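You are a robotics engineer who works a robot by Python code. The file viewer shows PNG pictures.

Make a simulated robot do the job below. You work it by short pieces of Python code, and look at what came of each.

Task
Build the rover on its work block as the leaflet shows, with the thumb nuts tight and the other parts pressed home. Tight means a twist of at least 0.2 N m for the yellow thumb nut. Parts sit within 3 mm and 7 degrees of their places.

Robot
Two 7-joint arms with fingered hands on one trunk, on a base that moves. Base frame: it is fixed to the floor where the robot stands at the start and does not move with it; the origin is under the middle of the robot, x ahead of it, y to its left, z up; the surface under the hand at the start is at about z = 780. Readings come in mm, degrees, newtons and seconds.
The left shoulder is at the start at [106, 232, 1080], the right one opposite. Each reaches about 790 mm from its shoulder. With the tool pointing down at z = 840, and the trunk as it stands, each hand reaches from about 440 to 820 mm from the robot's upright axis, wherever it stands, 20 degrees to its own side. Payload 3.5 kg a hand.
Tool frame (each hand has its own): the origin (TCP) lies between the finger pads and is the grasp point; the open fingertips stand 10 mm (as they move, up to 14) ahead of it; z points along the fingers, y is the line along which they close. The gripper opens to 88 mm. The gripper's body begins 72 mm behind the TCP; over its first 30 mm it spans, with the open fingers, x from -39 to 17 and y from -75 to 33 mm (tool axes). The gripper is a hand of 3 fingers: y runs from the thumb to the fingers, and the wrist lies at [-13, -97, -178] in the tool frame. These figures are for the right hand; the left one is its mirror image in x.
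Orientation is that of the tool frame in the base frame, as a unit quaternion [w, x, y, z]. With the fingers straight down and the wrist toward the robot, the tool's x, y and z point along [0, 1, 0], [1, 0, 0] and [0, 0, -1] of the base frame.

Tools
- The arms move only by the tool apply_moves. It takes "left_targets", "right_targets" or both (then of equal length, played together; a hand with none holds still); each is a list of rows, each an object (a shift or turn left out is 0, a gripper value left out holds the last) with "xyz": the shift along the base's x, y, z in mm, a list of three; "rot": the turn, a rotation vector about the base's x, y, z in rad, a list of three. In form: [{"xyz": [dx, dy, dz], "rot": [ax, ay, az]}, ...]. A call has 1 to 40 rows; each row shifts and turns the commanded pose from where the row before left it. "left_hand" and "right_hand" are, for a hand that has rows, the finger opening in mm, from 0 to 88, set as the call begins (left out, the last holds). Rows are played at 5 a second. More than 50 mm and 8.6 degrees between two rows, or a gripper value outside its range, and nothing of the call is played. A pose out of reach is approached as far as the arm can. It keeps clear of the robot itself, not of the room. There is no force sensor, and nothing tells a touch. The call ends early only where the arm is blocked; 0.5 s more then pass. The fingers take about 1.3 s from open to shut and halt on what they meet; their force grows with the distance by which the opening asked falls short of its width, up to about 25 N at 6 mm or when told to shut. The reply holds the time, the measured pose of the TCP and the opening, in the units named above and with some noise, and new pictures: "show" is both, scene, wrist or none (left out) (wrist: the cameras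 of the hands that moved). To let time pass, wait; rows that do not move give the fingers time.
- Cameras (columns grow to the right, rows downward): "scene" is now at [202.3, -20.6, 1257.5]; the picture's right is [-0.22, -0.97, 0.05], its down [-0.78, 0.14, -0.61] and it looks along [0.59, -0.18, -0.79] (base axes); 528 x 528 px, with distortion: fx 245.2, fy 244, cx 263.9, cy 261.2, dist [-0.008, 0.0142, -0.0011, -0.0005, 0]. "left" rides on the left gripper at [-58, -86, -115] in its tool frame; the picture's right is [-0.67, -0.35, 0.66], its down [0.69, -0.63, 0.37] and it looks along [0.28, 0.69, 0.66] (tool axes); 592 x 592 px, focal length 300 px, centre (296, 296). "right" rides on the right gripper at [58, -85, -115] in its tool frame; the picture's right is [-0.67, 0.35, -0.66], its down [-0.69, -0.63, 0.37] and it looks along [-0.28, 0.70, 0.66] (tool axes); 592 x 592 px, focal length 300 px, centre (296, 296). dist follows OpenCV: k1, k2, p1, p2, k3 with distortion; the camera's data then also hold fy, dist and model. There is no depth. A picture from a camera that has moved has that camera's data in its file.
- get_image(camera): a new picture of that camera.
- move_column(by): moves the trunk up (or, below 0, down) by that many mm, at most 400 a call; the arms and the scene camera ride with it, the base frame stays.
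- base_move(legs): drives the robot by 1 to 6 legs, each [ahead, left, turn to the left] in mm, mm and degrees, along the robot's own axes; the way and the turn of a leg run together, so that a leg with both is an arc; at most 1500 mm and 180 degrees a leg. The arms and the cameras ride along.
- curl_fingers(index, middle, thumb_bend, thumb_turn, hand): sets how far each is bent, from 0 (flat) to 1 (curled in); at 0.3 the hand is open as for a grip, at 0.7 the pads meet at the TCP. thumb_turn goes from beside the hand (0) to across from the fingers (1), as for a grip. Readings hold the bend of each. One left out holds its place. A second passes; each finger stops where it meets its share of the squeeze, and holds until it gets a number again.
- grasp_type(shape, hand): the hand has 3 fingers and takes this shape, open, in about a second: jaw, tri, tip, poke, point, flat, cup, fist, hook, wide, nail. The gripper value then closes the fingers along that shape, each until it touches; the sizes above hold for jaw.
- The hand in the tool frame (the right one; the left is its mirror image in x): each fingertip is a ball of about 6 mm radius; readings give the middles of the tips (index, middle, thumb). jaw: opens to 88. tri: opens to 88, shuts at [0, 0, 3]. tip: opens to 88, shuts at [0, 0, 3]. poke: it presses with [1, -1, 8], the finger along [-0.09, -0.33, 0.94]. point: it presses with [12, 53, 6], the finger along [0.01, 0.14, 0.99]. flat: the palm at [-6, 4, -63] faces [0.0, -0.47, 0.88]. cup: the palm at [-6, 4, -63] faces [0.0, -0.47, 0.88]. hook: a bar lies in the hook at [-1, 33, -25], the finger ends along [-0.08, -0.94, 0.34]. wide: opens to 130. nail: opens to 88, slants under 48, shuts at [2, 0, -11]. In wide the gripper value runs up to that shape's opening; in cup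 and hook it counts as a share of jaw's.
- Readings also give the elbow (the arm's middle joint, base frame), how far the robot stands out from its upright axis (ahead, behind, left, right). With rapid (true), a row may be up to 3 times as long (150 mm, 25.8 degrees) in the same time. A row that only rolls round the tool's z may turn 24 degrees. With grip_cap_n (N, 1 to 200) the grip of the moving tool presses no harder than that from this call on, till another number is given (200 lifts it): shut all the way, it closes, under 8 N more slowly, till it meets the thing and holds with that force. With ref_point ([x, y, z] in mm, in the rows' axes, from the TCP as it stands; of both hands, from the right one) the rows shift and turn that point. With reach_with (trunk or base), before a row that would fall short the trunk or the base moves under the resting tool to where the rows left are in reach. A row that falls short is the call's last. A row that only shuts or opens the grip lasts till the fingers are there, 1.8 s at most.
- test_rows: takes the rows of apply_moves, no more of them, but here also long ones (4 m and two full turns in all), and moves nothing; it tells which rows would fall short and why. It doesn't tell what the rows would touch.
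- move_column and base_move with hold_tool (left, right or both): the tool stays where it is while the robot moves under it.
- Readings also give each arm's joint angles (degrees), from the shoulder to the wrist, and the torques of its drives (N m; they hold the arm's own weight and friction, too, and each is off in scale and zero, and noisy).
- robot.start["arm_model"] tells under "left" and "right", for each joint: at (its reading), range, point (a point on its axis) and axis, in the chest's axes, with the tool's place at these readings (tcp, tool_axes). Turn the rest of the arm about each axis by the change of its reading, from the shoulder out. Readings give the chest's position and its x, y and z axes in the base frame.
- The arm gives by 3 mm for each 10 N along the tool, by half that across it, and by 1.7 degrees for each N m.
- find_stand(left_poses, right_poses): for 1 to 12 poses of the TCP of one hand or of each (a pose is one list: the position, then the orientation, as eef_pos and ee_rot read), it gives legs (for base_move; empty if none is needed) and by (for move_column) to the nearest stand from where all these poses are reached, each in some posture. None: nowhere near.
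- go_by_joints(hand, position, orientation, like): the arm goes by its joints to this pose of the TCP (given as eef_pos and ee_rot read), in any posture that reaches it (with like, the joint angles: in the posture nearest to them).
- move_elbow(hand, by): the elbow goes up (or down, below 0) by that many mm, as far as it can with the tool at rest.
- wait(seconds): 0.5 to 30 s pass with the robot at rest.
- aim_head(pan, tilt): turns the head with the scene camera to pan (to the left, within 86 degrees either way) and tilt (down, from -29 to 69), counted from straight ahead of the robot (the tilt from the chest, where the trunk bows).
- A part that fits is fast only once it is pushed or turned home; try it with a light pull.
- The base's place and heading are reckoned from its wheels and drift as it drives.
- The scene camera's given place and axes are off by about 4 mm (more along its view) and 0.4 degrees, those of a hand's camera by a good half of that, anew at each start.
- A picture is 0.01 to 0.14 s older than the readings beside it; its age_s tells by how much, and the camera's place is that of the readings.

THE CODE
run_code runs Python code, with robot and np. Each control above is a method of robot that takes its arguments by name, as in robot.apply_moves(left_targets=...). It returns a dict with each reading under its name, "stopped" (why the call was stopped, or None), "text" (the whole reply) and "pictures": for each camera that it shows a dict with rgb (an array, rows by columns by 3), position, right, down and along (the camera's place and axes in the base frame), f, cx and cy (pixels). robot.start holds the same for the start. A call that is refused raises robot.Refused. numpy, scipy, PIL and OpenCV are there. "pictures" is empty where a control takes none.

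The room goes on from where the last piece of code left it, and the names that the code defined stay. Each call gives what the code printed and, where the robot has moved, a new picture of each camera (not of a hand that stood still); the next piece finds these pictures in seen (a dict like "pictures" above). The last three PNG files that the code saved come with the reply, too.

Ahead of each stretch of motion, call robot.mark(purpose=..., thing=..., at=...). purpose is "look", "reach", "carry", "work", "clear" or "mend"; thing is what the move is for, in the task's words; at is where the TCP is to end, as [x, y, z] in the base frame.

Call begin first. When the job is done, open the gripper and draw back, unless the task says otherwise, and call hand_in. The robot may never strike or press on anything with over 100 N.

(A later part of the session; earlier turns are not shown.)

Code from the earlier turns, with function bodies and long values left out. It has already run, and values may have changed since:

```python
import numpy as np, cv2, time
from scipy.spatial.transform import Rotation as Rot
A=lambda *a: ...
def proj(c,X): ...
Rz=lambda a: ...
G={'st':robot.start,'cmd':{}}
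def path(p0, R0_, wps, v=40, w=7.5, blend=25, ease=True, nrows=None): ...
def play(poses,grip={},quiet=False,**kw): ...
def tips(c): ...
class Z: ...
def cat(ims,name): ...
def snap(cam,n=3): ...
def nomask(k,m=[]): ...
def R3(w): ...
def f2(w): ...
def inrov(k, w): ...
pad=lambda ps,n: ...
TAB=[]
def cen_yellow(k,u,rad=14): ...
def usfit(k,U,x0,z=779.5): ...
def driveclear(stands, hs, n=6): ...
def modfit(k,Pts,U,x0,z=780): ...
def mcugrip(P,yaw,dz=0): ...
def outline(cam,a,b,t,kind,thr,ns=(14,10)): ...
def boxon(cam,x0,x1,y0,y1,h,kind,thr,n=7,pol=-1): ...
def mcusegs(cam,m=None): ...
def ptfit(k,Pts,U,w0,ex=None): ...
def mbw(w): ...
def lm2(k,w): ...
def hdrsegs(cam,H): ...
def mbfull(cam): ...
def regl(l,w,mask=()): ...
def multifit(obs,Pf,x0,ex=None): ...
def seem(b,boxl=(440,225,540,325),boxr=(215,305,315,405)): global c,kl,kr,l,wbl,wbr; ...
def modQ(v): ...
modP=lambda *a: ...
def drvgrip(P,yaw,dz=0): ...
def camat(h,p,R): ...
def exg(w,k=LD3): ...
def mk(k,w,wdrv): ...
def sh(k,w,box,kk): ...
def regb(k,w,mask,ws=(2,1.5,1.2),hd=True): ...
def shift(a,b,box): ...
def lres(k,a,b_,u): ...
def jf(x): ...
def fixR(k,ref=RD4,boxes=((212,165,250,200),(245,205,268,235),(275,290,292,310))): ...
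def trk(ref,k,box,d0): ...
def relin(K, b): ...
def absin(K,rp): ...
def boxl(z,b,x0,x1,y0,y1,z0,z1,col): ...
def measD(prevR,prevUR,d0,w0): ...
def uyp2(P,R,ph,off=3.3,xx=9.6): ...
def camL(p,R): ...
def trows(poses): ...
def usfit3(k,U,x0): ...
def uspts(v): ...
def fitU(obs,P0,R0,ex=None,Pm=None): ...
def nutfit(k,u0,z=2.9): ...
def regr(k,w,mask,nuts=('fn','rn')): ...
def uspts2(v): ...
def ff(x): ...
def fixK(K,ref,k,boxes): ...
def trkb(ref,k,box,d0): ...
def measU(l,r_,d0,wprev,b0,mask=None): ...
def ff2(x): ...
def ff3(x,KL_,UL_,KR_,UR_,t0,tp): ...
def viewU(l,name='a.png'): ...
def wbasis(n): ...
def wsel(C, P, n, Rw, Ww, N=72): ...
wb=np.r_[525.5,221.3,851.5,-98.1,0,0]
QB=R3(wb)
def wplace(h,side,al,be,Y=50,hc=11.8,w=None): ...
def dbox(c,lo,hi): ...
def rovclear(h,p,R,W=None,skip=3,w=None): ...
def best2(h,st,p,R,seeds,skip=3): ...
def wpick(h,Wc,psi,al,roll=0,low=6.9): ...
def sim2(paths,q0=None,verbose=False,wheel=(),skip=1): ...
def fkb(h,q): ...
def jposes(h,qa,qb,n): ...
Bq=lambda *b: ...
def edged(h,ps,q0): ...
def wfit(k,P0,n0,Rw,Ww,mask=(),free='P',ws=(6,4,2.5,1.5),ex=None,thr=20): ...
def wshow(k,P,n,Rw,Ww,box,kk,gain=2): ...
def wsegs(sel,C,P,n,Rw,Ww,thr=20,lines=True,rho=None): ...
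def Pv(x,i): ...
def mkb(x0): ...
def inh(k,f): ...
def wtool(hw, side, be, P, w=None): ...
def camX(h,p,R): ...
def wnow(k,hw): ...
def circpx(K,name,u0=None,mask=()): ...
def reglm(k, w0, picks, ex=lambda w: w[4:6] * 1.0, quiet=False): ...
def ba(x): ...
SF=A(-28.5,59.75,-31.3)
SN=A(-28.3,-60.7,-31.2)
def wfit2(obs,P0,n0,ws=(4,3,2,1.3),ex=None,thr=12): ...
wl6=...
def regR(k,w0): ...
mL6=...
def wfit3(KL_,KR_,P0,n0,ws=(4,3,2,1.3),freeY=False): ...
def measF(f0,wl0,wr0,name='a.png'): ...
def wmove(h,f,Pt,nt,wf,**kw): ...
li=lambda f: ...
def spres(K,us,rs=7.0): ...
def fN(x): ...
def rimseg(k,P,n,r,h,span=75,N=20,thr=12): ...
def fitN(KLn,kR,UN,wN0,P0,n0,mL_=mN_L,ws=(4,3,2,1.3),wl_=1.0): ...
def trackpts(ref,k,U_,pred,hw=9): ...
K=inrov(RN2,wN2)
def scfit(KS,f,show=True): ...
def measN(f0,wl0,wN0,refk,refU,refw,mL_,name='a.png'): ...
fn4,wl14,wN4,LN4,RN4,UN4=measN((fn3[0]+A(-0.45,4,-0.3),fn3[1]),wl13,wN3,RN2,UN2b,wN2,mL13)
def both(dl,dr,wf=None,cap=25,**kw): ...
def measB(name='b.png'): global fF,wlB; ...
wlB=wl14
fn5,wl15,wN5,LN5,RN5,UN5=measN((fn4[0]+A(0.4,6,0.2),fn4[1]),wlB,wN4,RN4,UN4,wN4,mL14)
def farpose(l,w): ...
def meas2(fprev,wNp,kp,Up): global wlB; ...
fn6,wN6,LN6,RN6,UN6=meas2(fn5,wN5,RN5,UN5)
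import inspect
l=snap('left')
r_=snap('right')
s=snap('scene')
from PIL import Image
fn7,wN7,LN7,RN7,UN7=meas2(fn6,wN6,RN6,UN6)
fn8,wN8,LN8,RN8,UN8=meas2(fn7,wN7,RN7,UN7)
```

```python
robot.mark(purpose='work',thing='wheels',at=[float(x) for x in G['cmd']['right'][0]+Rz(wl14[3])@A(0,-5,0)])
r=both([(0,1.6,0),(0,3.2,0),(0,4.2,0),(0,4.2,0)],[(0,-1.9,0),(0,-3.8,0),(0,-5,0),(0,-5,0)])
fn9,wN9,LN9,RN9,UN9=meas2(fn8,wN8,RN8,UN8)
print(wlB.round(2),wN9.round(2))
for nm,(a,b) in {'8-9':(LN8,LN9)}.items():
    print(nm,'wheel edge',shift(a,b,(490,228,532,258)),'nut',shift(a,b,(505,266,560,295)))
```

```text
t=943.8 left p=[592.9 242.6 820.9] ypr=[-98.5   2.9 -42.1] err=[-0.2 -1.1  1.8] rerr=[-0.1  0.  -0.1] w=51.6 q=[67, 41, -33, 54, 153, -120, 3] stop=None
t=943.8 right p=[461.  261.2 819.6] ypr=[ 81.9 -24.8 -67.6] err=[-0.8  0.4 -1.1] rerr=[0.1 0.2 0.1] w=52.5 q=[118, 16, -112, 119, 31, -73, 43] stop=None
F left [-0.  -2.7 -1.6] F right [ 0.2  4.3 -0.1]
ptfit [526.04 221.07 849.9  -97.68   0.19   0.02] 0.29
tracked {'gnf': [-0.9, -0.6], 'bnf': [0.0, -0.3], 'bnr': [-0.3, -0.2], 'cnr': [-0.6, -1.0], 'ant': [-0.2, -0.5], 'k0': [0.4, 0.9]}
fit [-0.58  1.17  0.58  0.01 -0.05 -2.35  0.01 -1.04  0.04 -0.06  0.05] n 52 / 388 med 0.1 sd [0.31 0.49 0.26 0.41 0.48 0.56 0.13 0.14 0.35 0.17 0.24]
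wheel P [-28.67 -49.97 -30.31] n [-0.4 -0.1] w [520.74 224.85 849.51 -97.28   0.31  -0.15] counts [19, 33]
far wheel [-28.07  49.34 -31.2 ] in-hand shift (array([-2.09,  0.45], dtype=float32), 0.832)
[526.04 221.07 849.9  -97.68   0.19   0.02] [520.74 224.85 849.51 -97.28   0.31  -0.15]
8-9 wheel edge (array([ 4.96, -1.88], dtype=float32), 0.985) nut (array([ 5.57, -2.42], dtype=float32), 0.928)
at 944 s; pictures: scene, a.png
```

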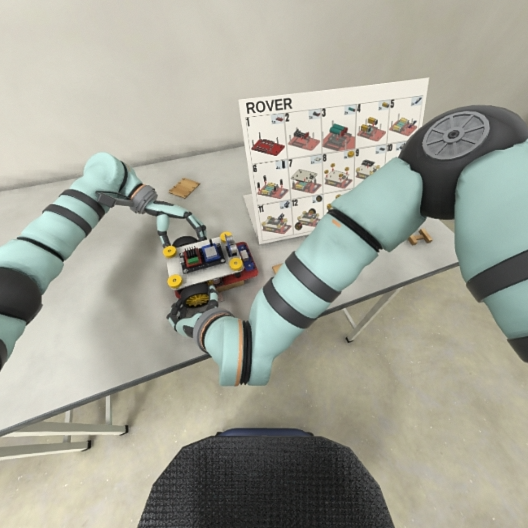

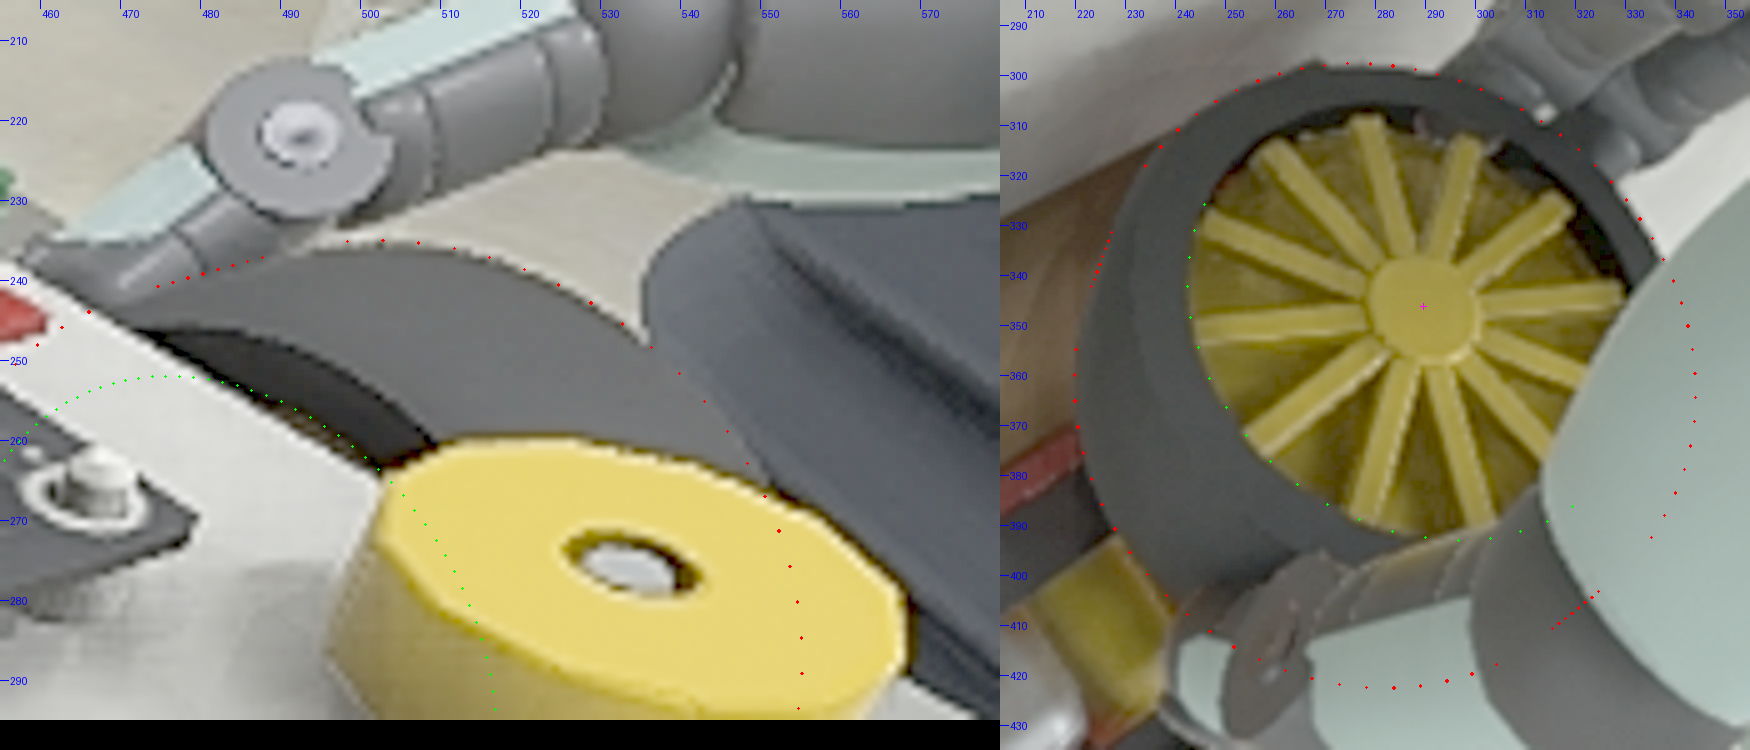

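```python
print(TAB)
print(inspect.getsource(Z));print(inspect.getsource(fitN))
K=inrov(RN9,wN9)
TB={n:A(p)-A(-0.6,0.3,41.3) for n,p in (TAB.items() if isinstance(TAB,dict) else enumerate(TAB))}
for n,p in TB.items(): print(n,p,proj(K,p).round(1))
```

```text
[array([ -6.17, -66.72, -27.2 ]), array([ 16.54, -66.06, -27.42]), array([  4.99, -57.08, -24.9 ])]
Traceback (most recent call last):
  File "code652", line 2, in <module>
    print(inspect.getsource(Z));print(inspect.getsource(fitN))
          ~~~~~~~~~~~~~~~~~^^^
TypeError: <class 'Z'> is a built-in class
at 944 s; pictures: none, as the robot has not moved
```

```python
from PIL import ImageDraw
def crop(k,box,s,pts=(),gam=0.7):
    x0,y0,x1,y1=box
    im=np.clip((np.float32(k['rgb'])/255)**gam*255,0,255).astype(np.uint8)
    I=Image.fromarray(im[y0:y1,x0:x1]).resize(((x1-x0)*s,(y1-y0)*s),Image.BICUBIC);d=ImageDraw.Draw(I)
    for x in range((x0//10+1)*10,x1,10): d.line([((x-x0+.5)*s,0),((x-x0+.5)*s,8)],fill='blue');d.text(((x-x0+.5)*s,10),str(x),fill='blue')
    for y in range((y0//10+1)*10,y1,10): d.line([(0,(y-y0+.5)*s),(8,(y-y0+.5)*s)],fill='blue');d.text((10,(y-y0+.5)*s),str(y),fill='blue')
    for u in pts:
        X,Y=(u[0]-x0+.5)*s,(u[1]-y0+.5)*s;d.line([(X-5,Y),(X+5,Y)],fill='red');d.line([(X,Y-5),(X,Y+5)],fill='red')
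    return I
K=inrov(RN9,wN9)
TB=[A(p)-A(-0.6,0.3,41.3) for p in TAB]
us=[proj(K,p) for p in TB];print([u.round(1) for u in us])
crop(RN9,(130,290,230,380),10,us).save('a.png')
```

```text
[array([200.1, 311.6]), array([151.7, 333.4]), array([179.1, 336.2])]
at 944 s; pictures: a.png
```

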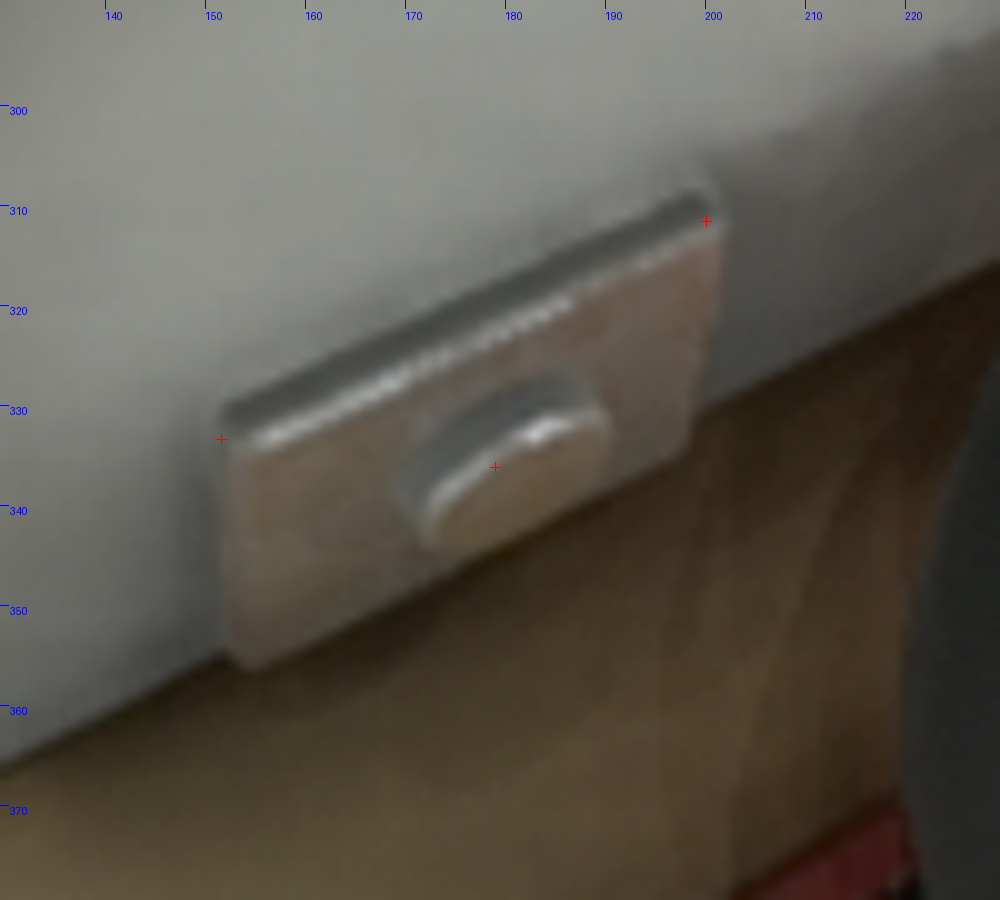

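```python
r=both([(0,1.6,0),(0,3.2,0),(0,3.2,0)],[(0,-1.6,0),(0,-3.2,0),(0,-3.2,0)])
fn10,wN10,LN10,RN10,UN10=meas2(fn9,wN9,RN9,UN9)
print(wlB.round(2),wN10.round(2))
for nm,(a,b) in {'9-10':(LN9,LN10)}.items():
    print(nm,'wheel edge',shift(a,b,(490,228,532,258)),'nut',shift(a,b,(505,266,560,295)))
print('right cam: wheel',shift(RN9,RN10,(255,315,310,385)),'tab',shift(RN9,RN10,(145,300,205,360)),'motor',shift(RN9,RN10,(160,400,235,460)))
```

```text
t=944.9 left p=[595.8 243.5 821.6] ypr=[-98.6   3.  -42.1] err=[-0.4  0.2  2.5] rerr=[-0.2  0.  -0.2] w=53.2 q=[67, 41, -33, 53, 153, -120, 3] stop=None
t=944.9 right p=[460.2 261.6 819.7] ypr=[ 81.9 -24.9 -67.7] err=[ 1.7  0.4 -1. ] rerr=[-0.   0.1  0.2] w=51.8 q=[117, 16, -112, 119, 31, -74, 43] stop=None
F left [ 0.1  2.2 -1. ] F right [-0.1 -2.9  0.2]
ptfit [527.14 221.94 850.67 -97.68   0.12   0.03] 0.17
tracked {'gnf': [-0.5, -0.3], 'bnf': [0.5, -0.2], 'bnr': [0.1, 0.1], 'cnr': [-0.2, -0.2], 'ant': [0.1, -0.5], 'k0': [-3.9, 3.9]}
fit [ 0.46 -3.04 -1.05 -0.47 -1.28  3.78  0.76  0.86 -0.33 -0.28 -0.25] n 48 / 388 med 0.14 sd [0.22 0.28 0.14 0.37 0.41 0.36 0.13 0.15 0.26 0.21 0.2 ]
wheel P [-28.21 -53.01 -31.37] n [ 0.9 -0.6] w [524.52 225.61 850.37 -97.6    0.03  -0.4 ] counts [13, 35]
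far wheel [-28.45  50.31 -30.99] in-hand shift (array([-0.61, -0.36], dtype=float32), 0.875)
[527.14 221.94 850.67 -97.68   0.12   0.03] [524.52 225.61 850.37 -97.6    0.03  -0.4 ]
9-10 wheel edge (array([ 2.58, -1.49], dtype=float32), 0.95) nut (array([ 2.08, -1.69], dtype=float32), 0.983)
right cam: wheel (array([-0.66,  0.93], dtype=float32), 0.978) tab (array([0.68, 2.08], dtype=float32), 0.992) motor (array([0.18, 0.86], dtype=float32), 0.988)
at 945 s; pictures: scene, a.png
```

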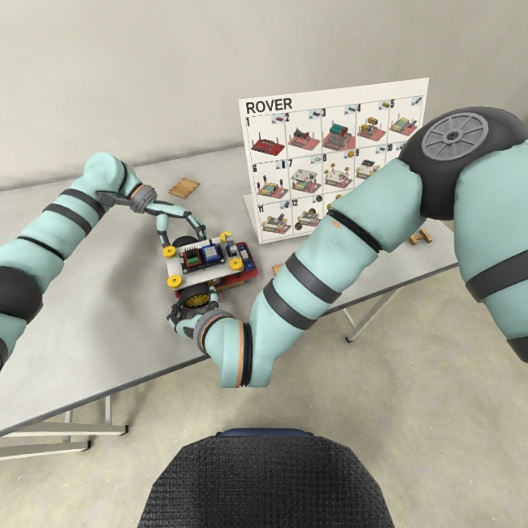

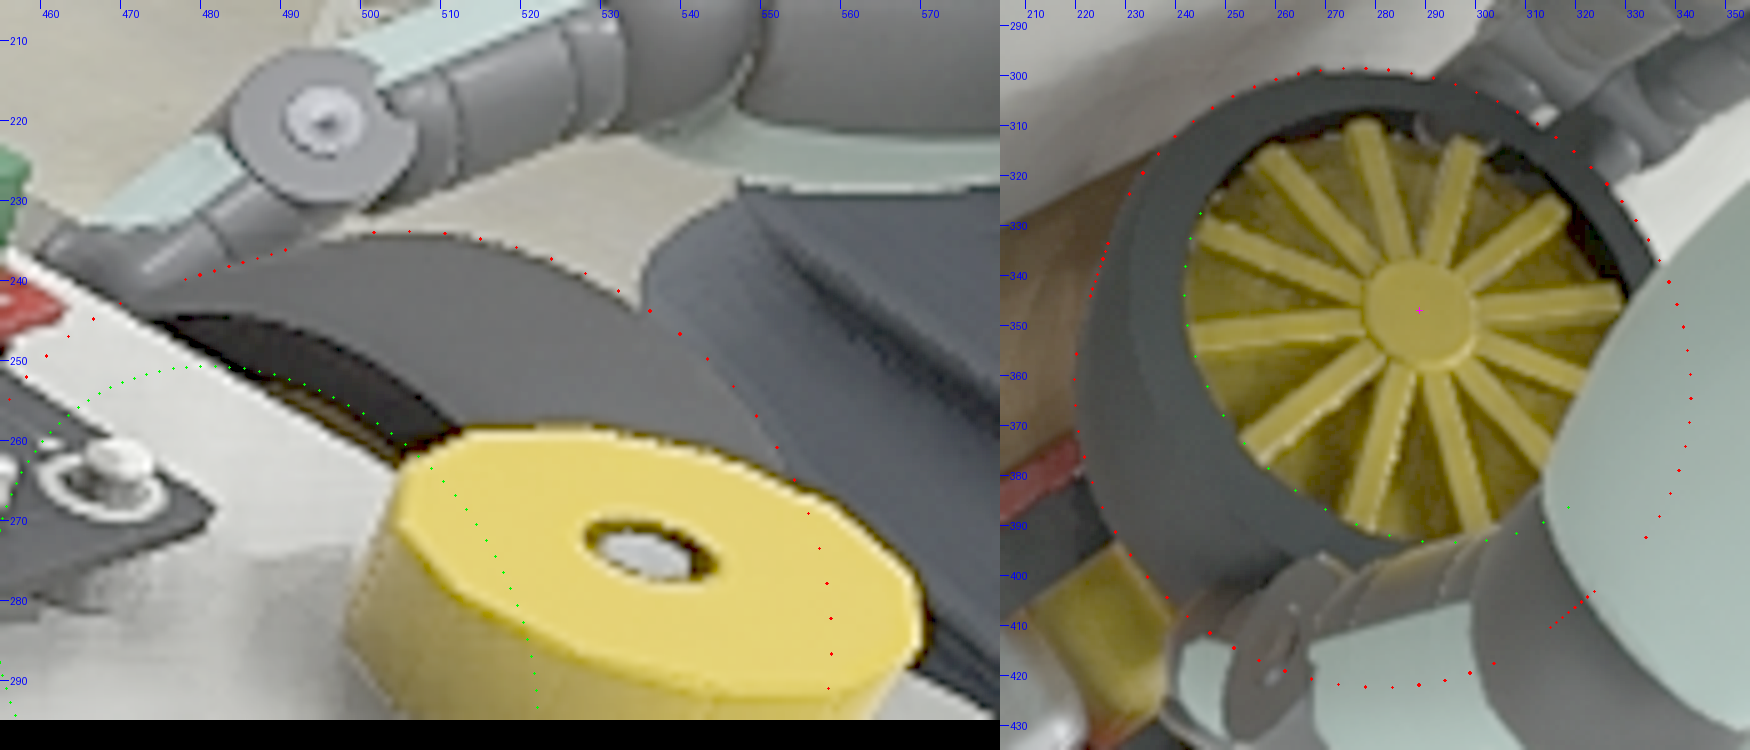

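```python
ims=[crop(k,(265,280,375,400),5,gam=0.5) for k in (LN8,LN9,LN10)]
cat(ims,'a.png')
ims=[crop(k,(455,220,560,290),6,gam=0.5) for k in (LN8,LN9,LN10)]
cat(ims,'b.png')
ims=[crop(k,(195,340,275,440),7,gam=0.5) for k in (RN8,RN9,RN10)]
cat(ims,'c.png')
```

```text
at 945 s; pictures: a.png, b.png, c.png
```

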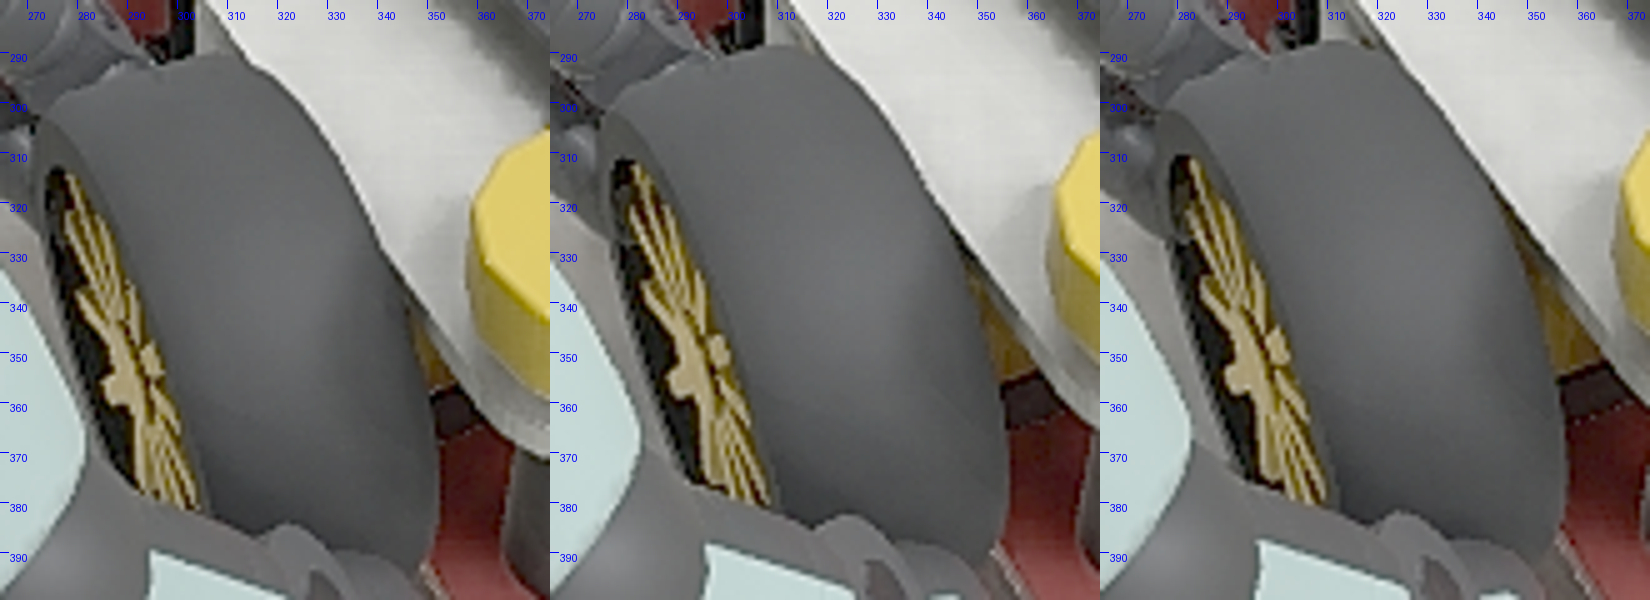

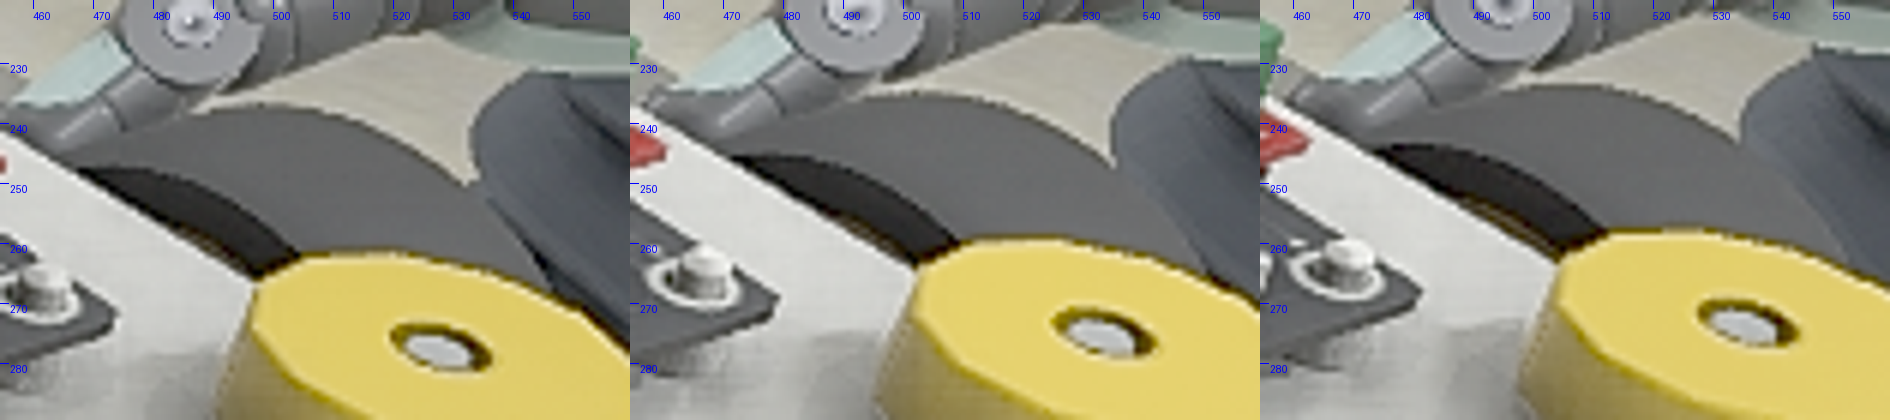

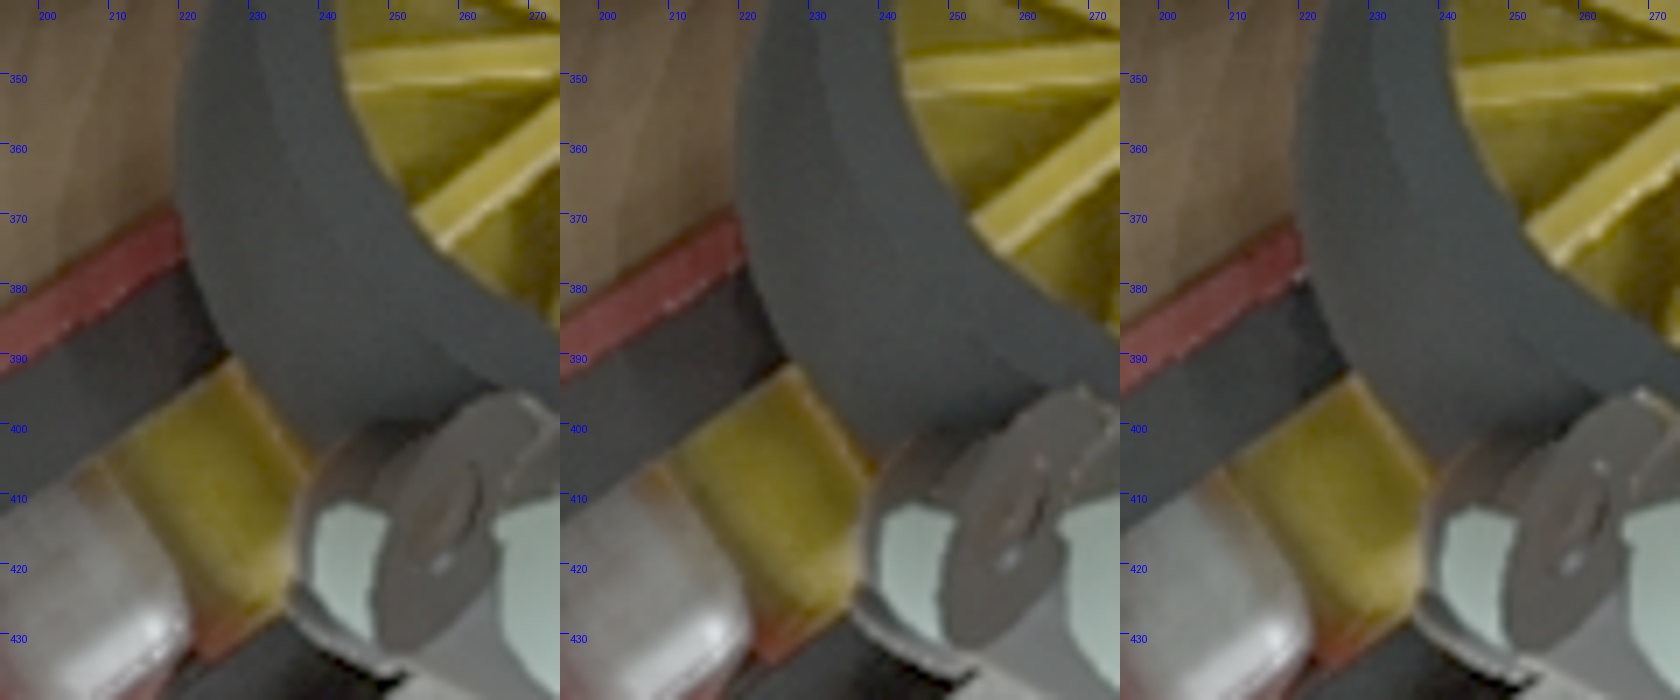

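```python
r=both([(0,1.5,0),(0,1.5,0)],[(0,-1.5,0),(0,-1.5,0)])
fn11,wN11,LN11,RN11,UN11=meas2(fn10,wN10,RN10,UN10)
print(wlB.round(2),wN11.round(2))
for nm,(a,b) in {'10-11':(LN10,LN11)}.items():
    print(nm,'near wheel edge',shift(a,b,(492,226,534,256)),'nut',shift(a,b,(507,264,562,293)))
for a,b in ((LN7,LN8),(LN8,LN9),(LN9,LN10),(LN10,LN11)):
    print('far wheel',shift(a,b,(283,320,312,375)),'far nut',shift(a,b,(378,305,425,345)))
print('right cam: wheel',shift(RN10,RN11,(255,315,310,385)),'tab',shift(RN10,RN11,(145,300,205,360)),'motor',shift(RN10,RN11,(160,400,235,460)))
cat([crop(k,(265,280,385,400),5,gam=0.5) for k in (LN9,LN10,LN11)],'b.png')
```

```text
t=945.8 left p=[595.6 242.8 820.5] ypr=[-98.6   3.  -42.2] err=[-2.1 -0.3  1.4] rerr=[-0.2  0.1 -0.2] w=51.6 q=[68, 41, -33, 52, 153, -121, 3] stop=None
t=945.8 right p=[460.  261.  820.7] ypr=[ 81.8 -24.8 -67.9] err=[ 2.9 -0.4 -0. ] rerr=[0.1 0.  0.1] w=51.8 q=[117, 16, -112, 119, 31, -74, 43] stop=None
F left [ 1.3  4.5 -1.3] F right [ 0.7 -4.2 -0.6]
ptfit [526.69 221.82 850.07 -97.63   0.11   0.03] 0.15
tracked {'gnf': [0.6, -0.2], 'bnf': [1.1, -0.1], 'cnr': [0.7, -0.2], 'ant': [0.8, -0.3]}
fit [-1.04  2.75  1.35  0.2   0.48 -2.88 -0.57  0.65  0.45 -0.22  0.38] n 48 / 388 med 0.12 sd [0.34 0.63 0.3  0.43 0.49 0.74 0.15 0.18 0.37 0.18 0.25]
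wheel P [-29.25 -50.26 -30.01] n [ 0.4 -0.4] w [521.63 225.03 851.02 -97.15  -0.19  -0.02] counts [12, 36]
far wheel [-27.98  50.18 -31.32] in-hand shift (array([ 0.24, -0.59], dtype=float32), 0.953)
[526.69 221.82 850.07 -97.63   0.11   0.03] [521.63 225.03 851.02 -97.15  -0.19  -0.02]
10-11 near wheel edge (array([ 1.61, -0.23], dtype=float32), 0.981) nut (array([ 1.9 , -0.23], dtype=float32), 0.978)
far wheel (array([-1.53,  0.58], dtype=float32), 0.922) far nut (array([-2.51,  0.85], dtype=float32), 0.884)
far wheel (array([ 3.37, -1.85], dtype=float32), 0.906) far nut (array([ 6.55, -2.76], dtype=float32), 0.969)
far wheel (array([ 1.5 , -0.66], dtype=float32), 0.904) far nut (array([ 3.45, -2.06], dtype=float32), 0.917)
far wheel (array([0.94, 0.06], dtype=float32), 0.97) far nut (array([ 1.92, -0.14], dtype=float32), 0.986)
right cam: wheel (array([0.79, 0.69], dtype=float32), 0.977) tab (array([1.3 , 0.81], dtype=float32), 0.994) motor (array([1.21, 0.41], dtype=float32), 0.99)
at 946 s; pictures: scene, a.png, b.png
```

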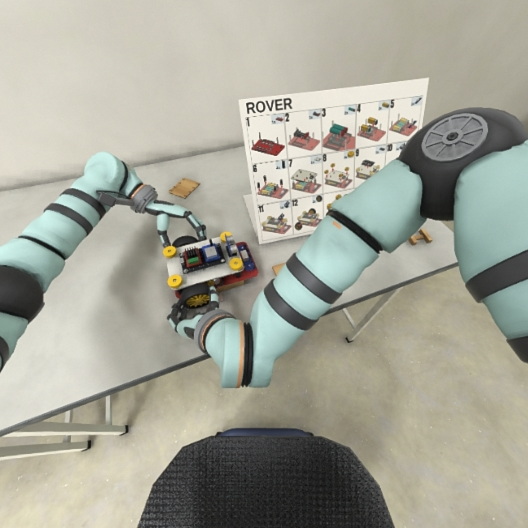

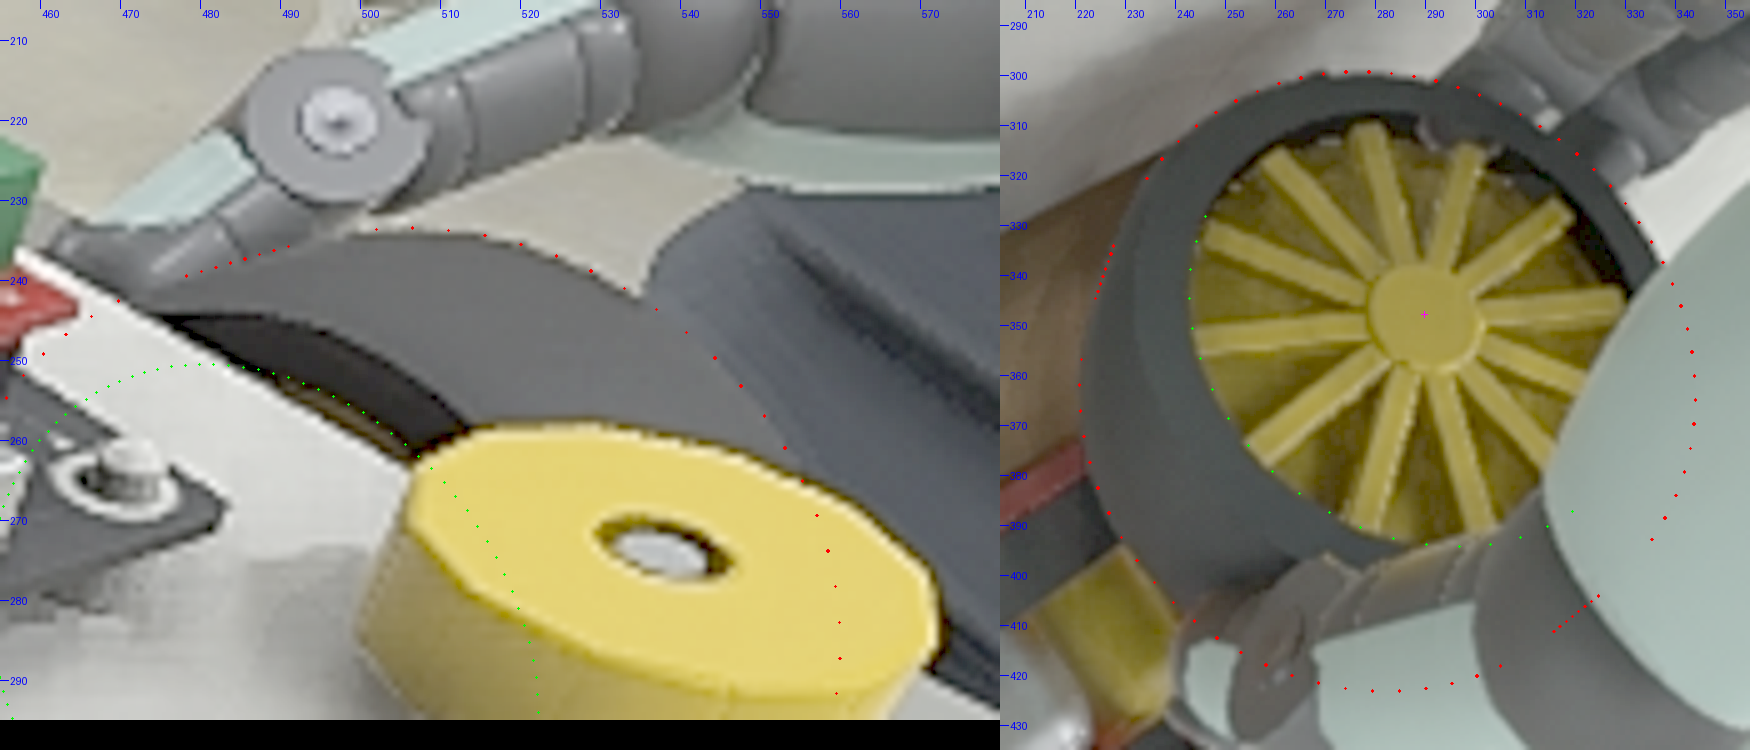

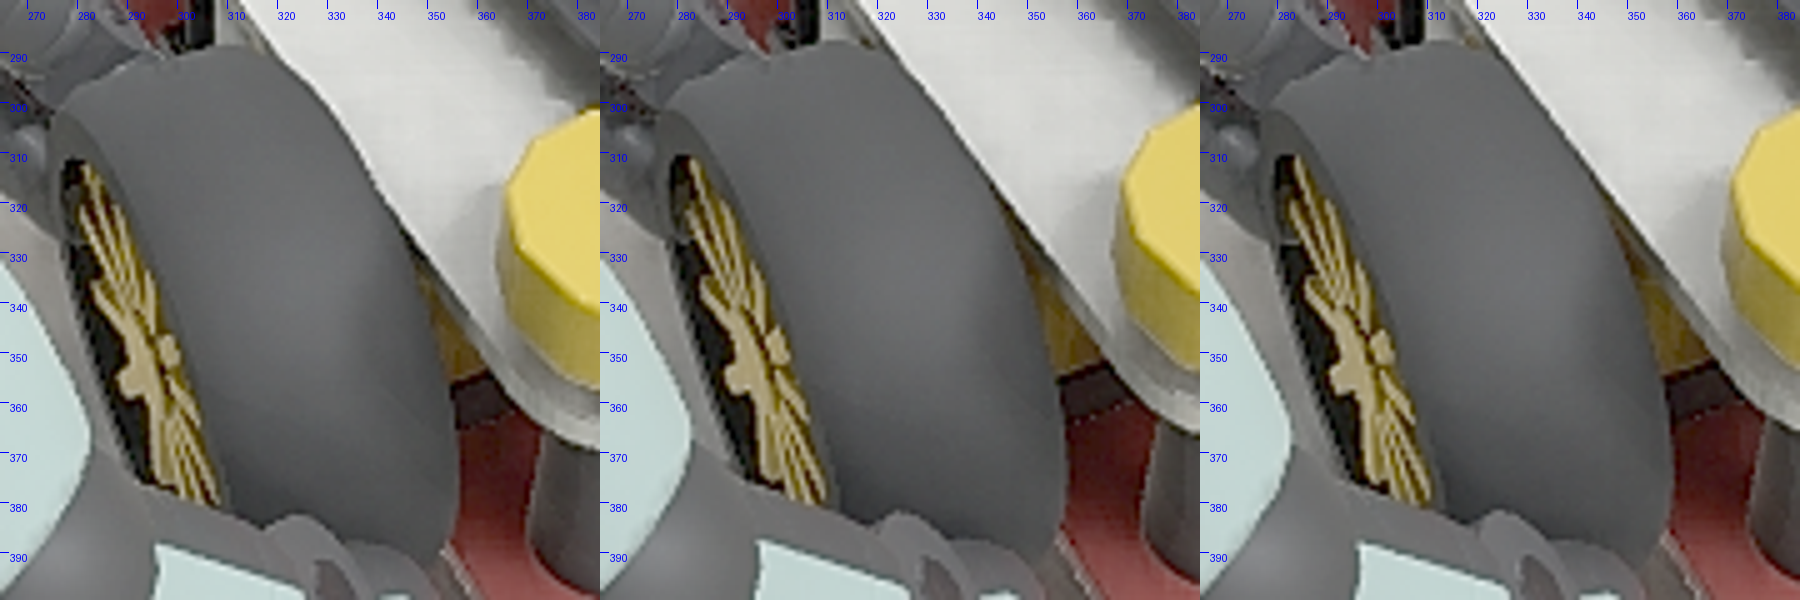

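```python
pl,Rl=G['cmd']['left'];pr,Rr=G['cmd']['right']
Bl=QB.T@(pl-wb[:3]);Br=QB.T@(pr-wb[:3]);print(Bl.round(1),Br.round(1),(QB.T@Rl).round(2),(QB.T@Rr).round(2),wb.round(1))
Q=Rz(wl14[3]);pl0=pl+Q@A(0,-2.8,0);pr0=pr+Q@A(0,2.8,0)
Rv=lambda v:Rot.from_rotvec(QB@np.radians(A(v))).as_matrix()
for Lw,Rw in [([(pl0+QB@A(-4,24,12),Rl),(Bq(-62,112,20),Rl),(Bq(-125,105,85),Rl)],[(pr0+QB@A(2,-26,12),Rr),(Bq(5,-105,30),Rr),(Bq(75,-115,95),Rr)])]:
    PL=path(pl0,Rl,Lw,v=24,blend=14);PR=path(pr0,Rr,Rw,v=24,blend=14)
    sim2({'left':PL,'right':PR},verbose=True)
    print(trows({'left':PL+[PL[-1]]*max(0,len(PR)-len(PL)),'right':PR+[PR[-1]]*max(0,len(PL)-len(PR))}))
```

```text
[-31.7  68.4 -32.4] [-30.1 -73.4 -30.8] [[ 0.04  1.    0.03]
 [ 0.74 -0.01 -0.67]
 [-0.67  0.05 -0.74]] [[ 0.39 -0.91  0.16]
 [-0.38  0.    0.93]
 [-0.84 -0.42 -0.34]] [525.5 221.3 851.5 -98.1   0.    0. ]
0 [-33, 75, -28] [1, 11, 131, 248, 64, 26, 287] [-29, -79, -27] [1, 23, 214, 582, 40, 40, 38] 138
1 [-37, 89, -19] [1, 10, 135, 234, 73, 40, 285] [-27, -93, -18] [1, 20, 225, 595, 49, 53, 25] 165
2 [-48, 100, -2] [1, 8, 147, 223, 90, 54, 287] [-17, -99, -2] [1, 16, 229, 602, 65, 60, 23] 173
3 [-59, 109, 15] [1, 6, 159, 214, 107, 69, 289] [-5, -102, 15] [1, 12, 232, 605, 83, 64, 24] 180
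4 [-73, 111, 32] [1, 3, 175, 212, 124, 79, 294] [8, -105, 32] [1, 9, 235, 608, 100, 71, 27] 194
5 [-89, 109, 48] [0, 3, 192, 214, 140, 88, 293] [24, -108, 47] [1, 6, 238, 610, 115, 79, 33] 200
6 [-105, 107, 65] [0, 3, 209, 220, 150, 98, 297] [39, -110, 62] [1, 3, 242, 613, 130, 88, 39] 222
7 [-118, 106, 78] [0, 3, 224, 225, 148, 109, 301] [55, -112, 77] [0, 3, 247, 615, 145, 99, 27] 243
8 [-125, 105, 85] [0, 3, 232, 227, 147, 116, 303] [68, -114, 88] [0, 3, 252, 617, 156, 108, 46] 259
9 [-125, 105, 85] [0, 3, 232, 227, 147, 116, 303] [75, -115, 95] [0, 3, 253, 618, 163, 113, 56] 265
rows 10 [ok,joint,easel,wall,table,rover,self] {'left': [0, 3, 131, 212, 64, 26, 285], 'right': [0, 3, 214, 582, 40, 40, 23], 'd': 138} {'left': [72, 41, -1, 48, 161, -161, 37], 'right': [167, 21, -141, 141, 5, -54, 91]}
left hand would fall short: row 7, 8, 9 (row 7: joint 5 at its end (1 is at the shoulder); short by 20.0 mm and 0.0 degrees; another posture of the arm reaches the last pose; with reach_with the robot looks for a place from which the rows are in reach)
left fingertips at the last pose, as now bent (base frame): [[635.0, 298.0, 941.0], [647.0, 296.0, 930.0], [648.0, 362.0, 934.0]]
right fingertips at the last pose, as now bent (base frame): [[409.0, 189.0, 929.0], [414.0, 194.0, 941.0], [400.0, 132.0, 961.0]]
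at 946 s; pictures: scene
```

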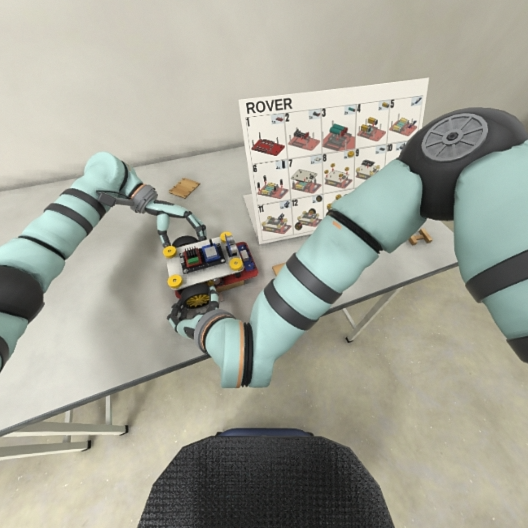

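```python
def camview(h,p,R,P):
    m=1 if h=='right' else -1
    c=p+R@A(58*m,-85,-115);rt=R@A(-0.67,0.35*m,-0.66*m);dn=R@A(-0.69*m,-0.63,0.37);al=R@A(-0.28*m,0.70,0.66)
    d=P-c;return np.round([296+300*d@rt/(d@al),296+300*d@dn/(d@al),np.linalg.norm(d)])
Rl1=Rv((0,0,12))@Rv((12,0,0))@Rl;Rl2=Rv((0,0,30))@Rv((25,0,0))@Rl
Rr1=Rv((-18,0,0))@Rr;Rr2=Rv((0,0,-15))@Rv((-45,0,0))@Rr
Lw=[(pl0+QB@A(-4,24,12),Rl),(Bq(-62,108,22),Rl1),(Bq(-125,85,85),Rl2)]
Rw=[(pr0+QB@A(2,-26,12),Rr),(Bq(5,-103,32),Rr1),(Bq(70,-100,100),Rr2)]
PL=path(pl0,Rl,Lw,v=24,w=6.5,blend=14);PR=path(pr0,Rr,Rw,v=24,w=6.5,blend=14)
n=max(len(PL),len(PR));PL=path(pl0,Rl,Lw,v=24,w=6.5,blend=14,nrows=n);PR=path(pr0,Rr,Rw,v=24,w=6.5,blend=14,nrows=n)
sim2({'left':PL,'right':PR},verbose=True)
print(trows({'left':PL,'right':PR}))
print(camview('left',*PL[-1],Bq(10,0,-20)),camview('right',*PR[-1],Bq(10,0,-20)))
# fingertip clearance to the wheels, opened to 77
def wheeld(P):
    b=QB.T@(P-wb[:3]);rr=np.hypot(b[0]+28.3,b[2]+31);ay=abs(b[1]+0.7)
    return np.hypot(max(rr-27.5,0),max(ay-75,0))
for h,PP in (('left',PL),('right',PR)):
    T=A(G['st'][h+'_fingertips']);print(h,T.tolist());T=T+np.outer(np.sign(T[:,1]),A(0,12.5,0))
    print([round(min(wheeld(p+R@t) for t in T)-6) for p,R in [((pl0,Rl) if h=='left' else (pr0,Rr))]+PP])
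```

```text
0 [-33, 73, -29] [1, 11, 130, 250, 63, 24, 287] [-29, -80, -27] [1, 23, 214, 582, 40, 40, 38] 137
1 [-36, 85, -21] [1, 11, 134, 239, 71, 37, 286] [-27, -93, -18] [1, 20, 225, 595, 50, 53, 27] 163
2 [-42, 94, -10] [1, 14, 142, 240, 86, 46, 292] [-18, -99, -3] [1, 17, 228, 601, 71, 59, 35] 178
3 [-50, 100, 3] [1, 19, 152, 250, 103, 53, 301] [-7, -101, 14] [1, 16, 229, 603, 94, 62, 51] 189
4 [-58, 105, 16] [1, 23, 163, 261, 119, 62, 309] [4, -103, 30] [1, 16, 232, 605, 116, 69, 68] 201
5 [-69, 105, 29] [1, 26, 175, 276, 129, 70, 317] [17, -102, 44] [1, 17, 233, 605, 136, 75, 81] 209
6 [-82, 101, 42] [1, 29, 191, 295, 132, 79, 326] [29, -102, 57] [1, 18, 234, 605, 153, 83, 92] 213
7 [-95, 96, 55] [1, 32, 207, 315, 137, 87, 334] [42, -101, 70] [1, 21, 235, 604, 171, 91, 105] 212
8 [-109, 91, 69] [1, 34, 223, 334, 145, 97, 342] [54, -101, 84] [1, 24, 236, 604, 187, 101, 129] 213
9 [-119, 87, 79] [1, 36, 236, 350, 152, 106, 348] [64, -100, 94] [1, 26, 238, 598, 200, 108, 148] 217
10 [-125, 85, 85] [1, 37, 244, 359, 158, 112, 351] [70, -100, 100] [1, 28, 239, 594, 207, 111, 152] 219
rows 11 [ok,joint,easel,wall,table,rover,self] {'left': [1, 11, 130, 239, 63, 24, 286], 'right': [1, 16, 214, 582, 40, 40, 27], 'd': 137} {'left': [51, 68, -13, 97, 127, -93, 21], 'right': [122, 48, -87, 116, 117, -61, -10]}
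every row is in reach
left fingertips at the last pose, as now bent (base frame): [[632.0, 299.0, 938.0], [646.0, 305.0, 933.0], [613.0, 362.0, 934.0]]
right fingertips at the last pose, as now bent (base frame): [[418.0, 195.0, 938.0], [431.0, 196.0, 943.0], [417.0, 133.0, 961.0]]
[457. 259. 307.] [279. 357. 322.]
left [[-5.5, 33.0, 2.3], [10.5, 32.5, 3.1], [-1.2, -32.5, 2.8]]
[9, 8, 8, 15, 24, 35, 44, 53, 65, 79, 92, 99]
right [[4.0, 32.4, 4.2], [-9.5, 32.6, 3.4], [-0.3, -33.0, 1.9]]
[10, 11, 13, 14, 18, 26, 35, 46, 60, 76, 89, 97]
at 946 s; pictures: scene
```

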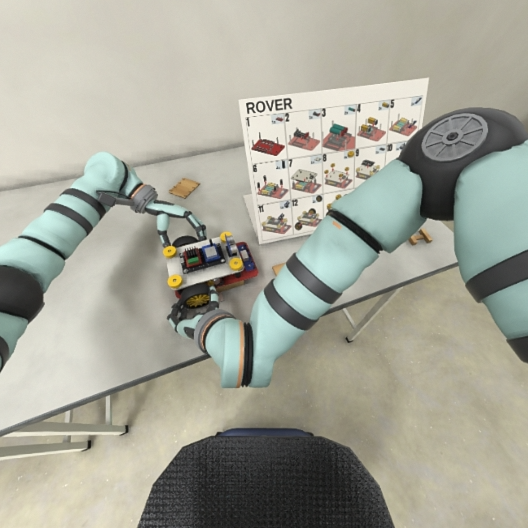

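```python
r=both([(0,-2.8,0)],[(0,2.8,0)])
robot.mark(purpose='clear',thing='wheels',at=[float(x) for x in PR[-1][0]])
r=play({'left':[G['cmd']['left']],'right':[G['cmd']['right']]},{'left':77,'right':77},grip_cap_n=25)
LR=snap('left');RR=snap('right')
wlR=reglm(LR,wlB,{n:None for n in('rn','rf','ff','b','d')},ex=lambda w:(w[4:6]-wl6[4:6])*1.5)[0];print(wlR.round(2))
for c in (LR,RR):
    T=tips(c);print(c['cam'],[(R3(wlR).T@(t-wlR[:3])).round(1).tolist() for t in T])
cat([crop(LR,(230,150,592,440),3,gam=0.7),crop(RR,(60,240,400,530),3,gam=0.7)],'a.png')
```

```text
t=947.0 left p=[592.7 245.  819.8] ypr=[-98.5   2.9 -42.1] err=[-2.2  1.5  0.7] rerr=[-0.   0.  -0.1] w=52.0 q=[67, 41, -33, 53, 153, -120, 3] stop=None
t=947.0 right p=[460.4 261.7 820.2] ypr=[ 81.9 -24.8 -67.7] err=[ 0.6  0.7 -0.5] rerr=[0.2 0.2 0.1] w=52.6 q=[117, 16, -112, 119, 31, -74, 43] stop=None
F left [-0.3 -1.8 -3. ] F right [-1.4  0.4 -1.7]
t=948.4 left p=[593.4 244.2 820.4] ypr=[-98.6   3.  -42.2] err=[-1.5  0.8  1.3] rerr=[-0.1  0.1 -0.2] w=76.9 q=[67, 41, -33, 53, 153, -120, 3] stop=None
t=948.4 right p=[459.8 261.  819.4] ypr=[ 81.8 -24.9 -67.8] err=[-0.  -0.  -1.3] rerr=[0.1 0.  0.1] w=78.8 q=[117, 16, -112, 119, 31, -74, 43] stop=None
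ptfit [525.53 222.41 850.35 -97.55  -0.02  -0.04] 0.46
[525.53 222.41 850.35 -97.55  -0.02  -0.04]
left [[14.1, 57.8, -26.9], [14.1, 68.3, -35.8], [-75.0, 63.6, -34.7]]
right [[-66.1, -67.7, -56.1], [-73.7, -61.9, -44.2], [11.7, -68.2, -13.3]]
at 948 s; pictures: scene, right, left
```

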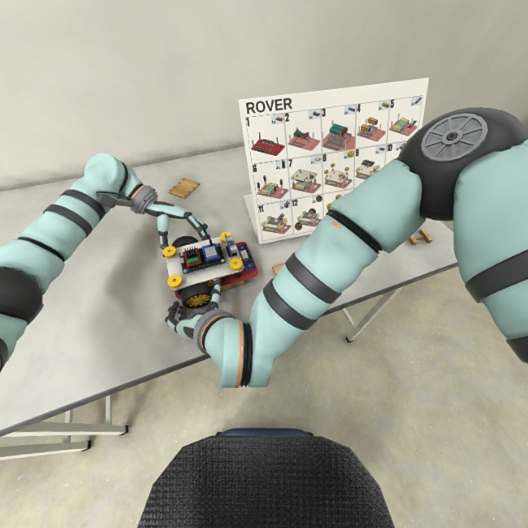

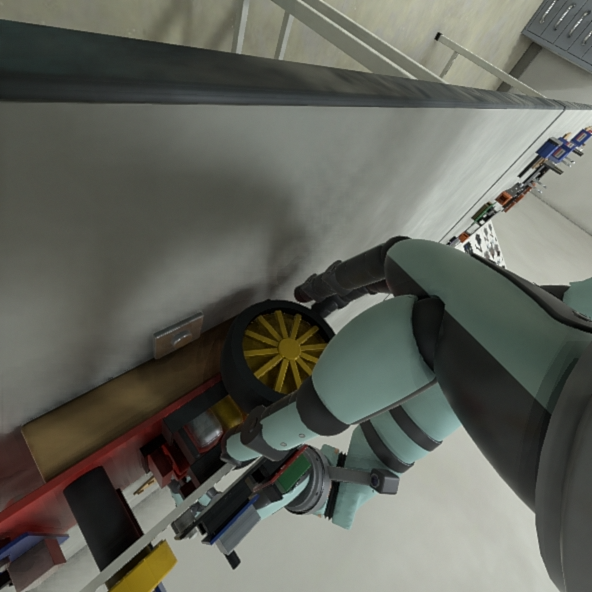

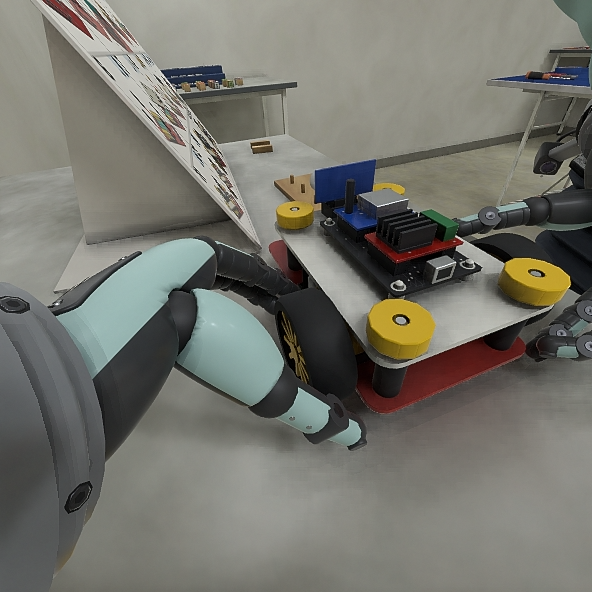

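```python
cat([crop(RN11,(130,280,350,440),4,gam=0.6),crop(RR,(130,280,350,440),4,gam=0.6)],'a.png')
cat([crop(LN11,(260,270,400,420),5,gam=0.5),crop(LR,(260,270,400,420),5,gam=0.5)],'b.png')
print('right cam: tab',shift(RN9,RR,(145,300,205,360)),'red edge/standoff',shift(RN9,RR,(40,450,150,560)))
K=nomask(inrov(LR,wlR),mL6[:1]);fF2=wfit2([K],A(-28,49.5,-31),A(0,1.,0),ex=lambda P,n:np.r_[(P[0]-SF[0])*2,(P[2]-SF[2])*2],thr=8);print('far wheel',fF2[0].round(2),np.degrees(fF2[1][[0,2]]).round(1),SF,SN)
```

```text
right cam: tab (array([1.19, 3.15], dtype=float32), 0.988) red edge/standoff (array([2.06, 0.99], dtype=float32), 0.981)
fit [-0.5  -0.22 -0.3   2.72  6.35] n 22 / 102 med 0.36 sd [0.15 0.08 0.15 0.32 0.49]
far wheel [-28.5   49.28 -31.3 ] [-6.3 -2.7] [-28.5   59.75 -31.3 ] [-28.3 -60.7 -31.2]
at 948 s; pictures: a.png, b.png
```

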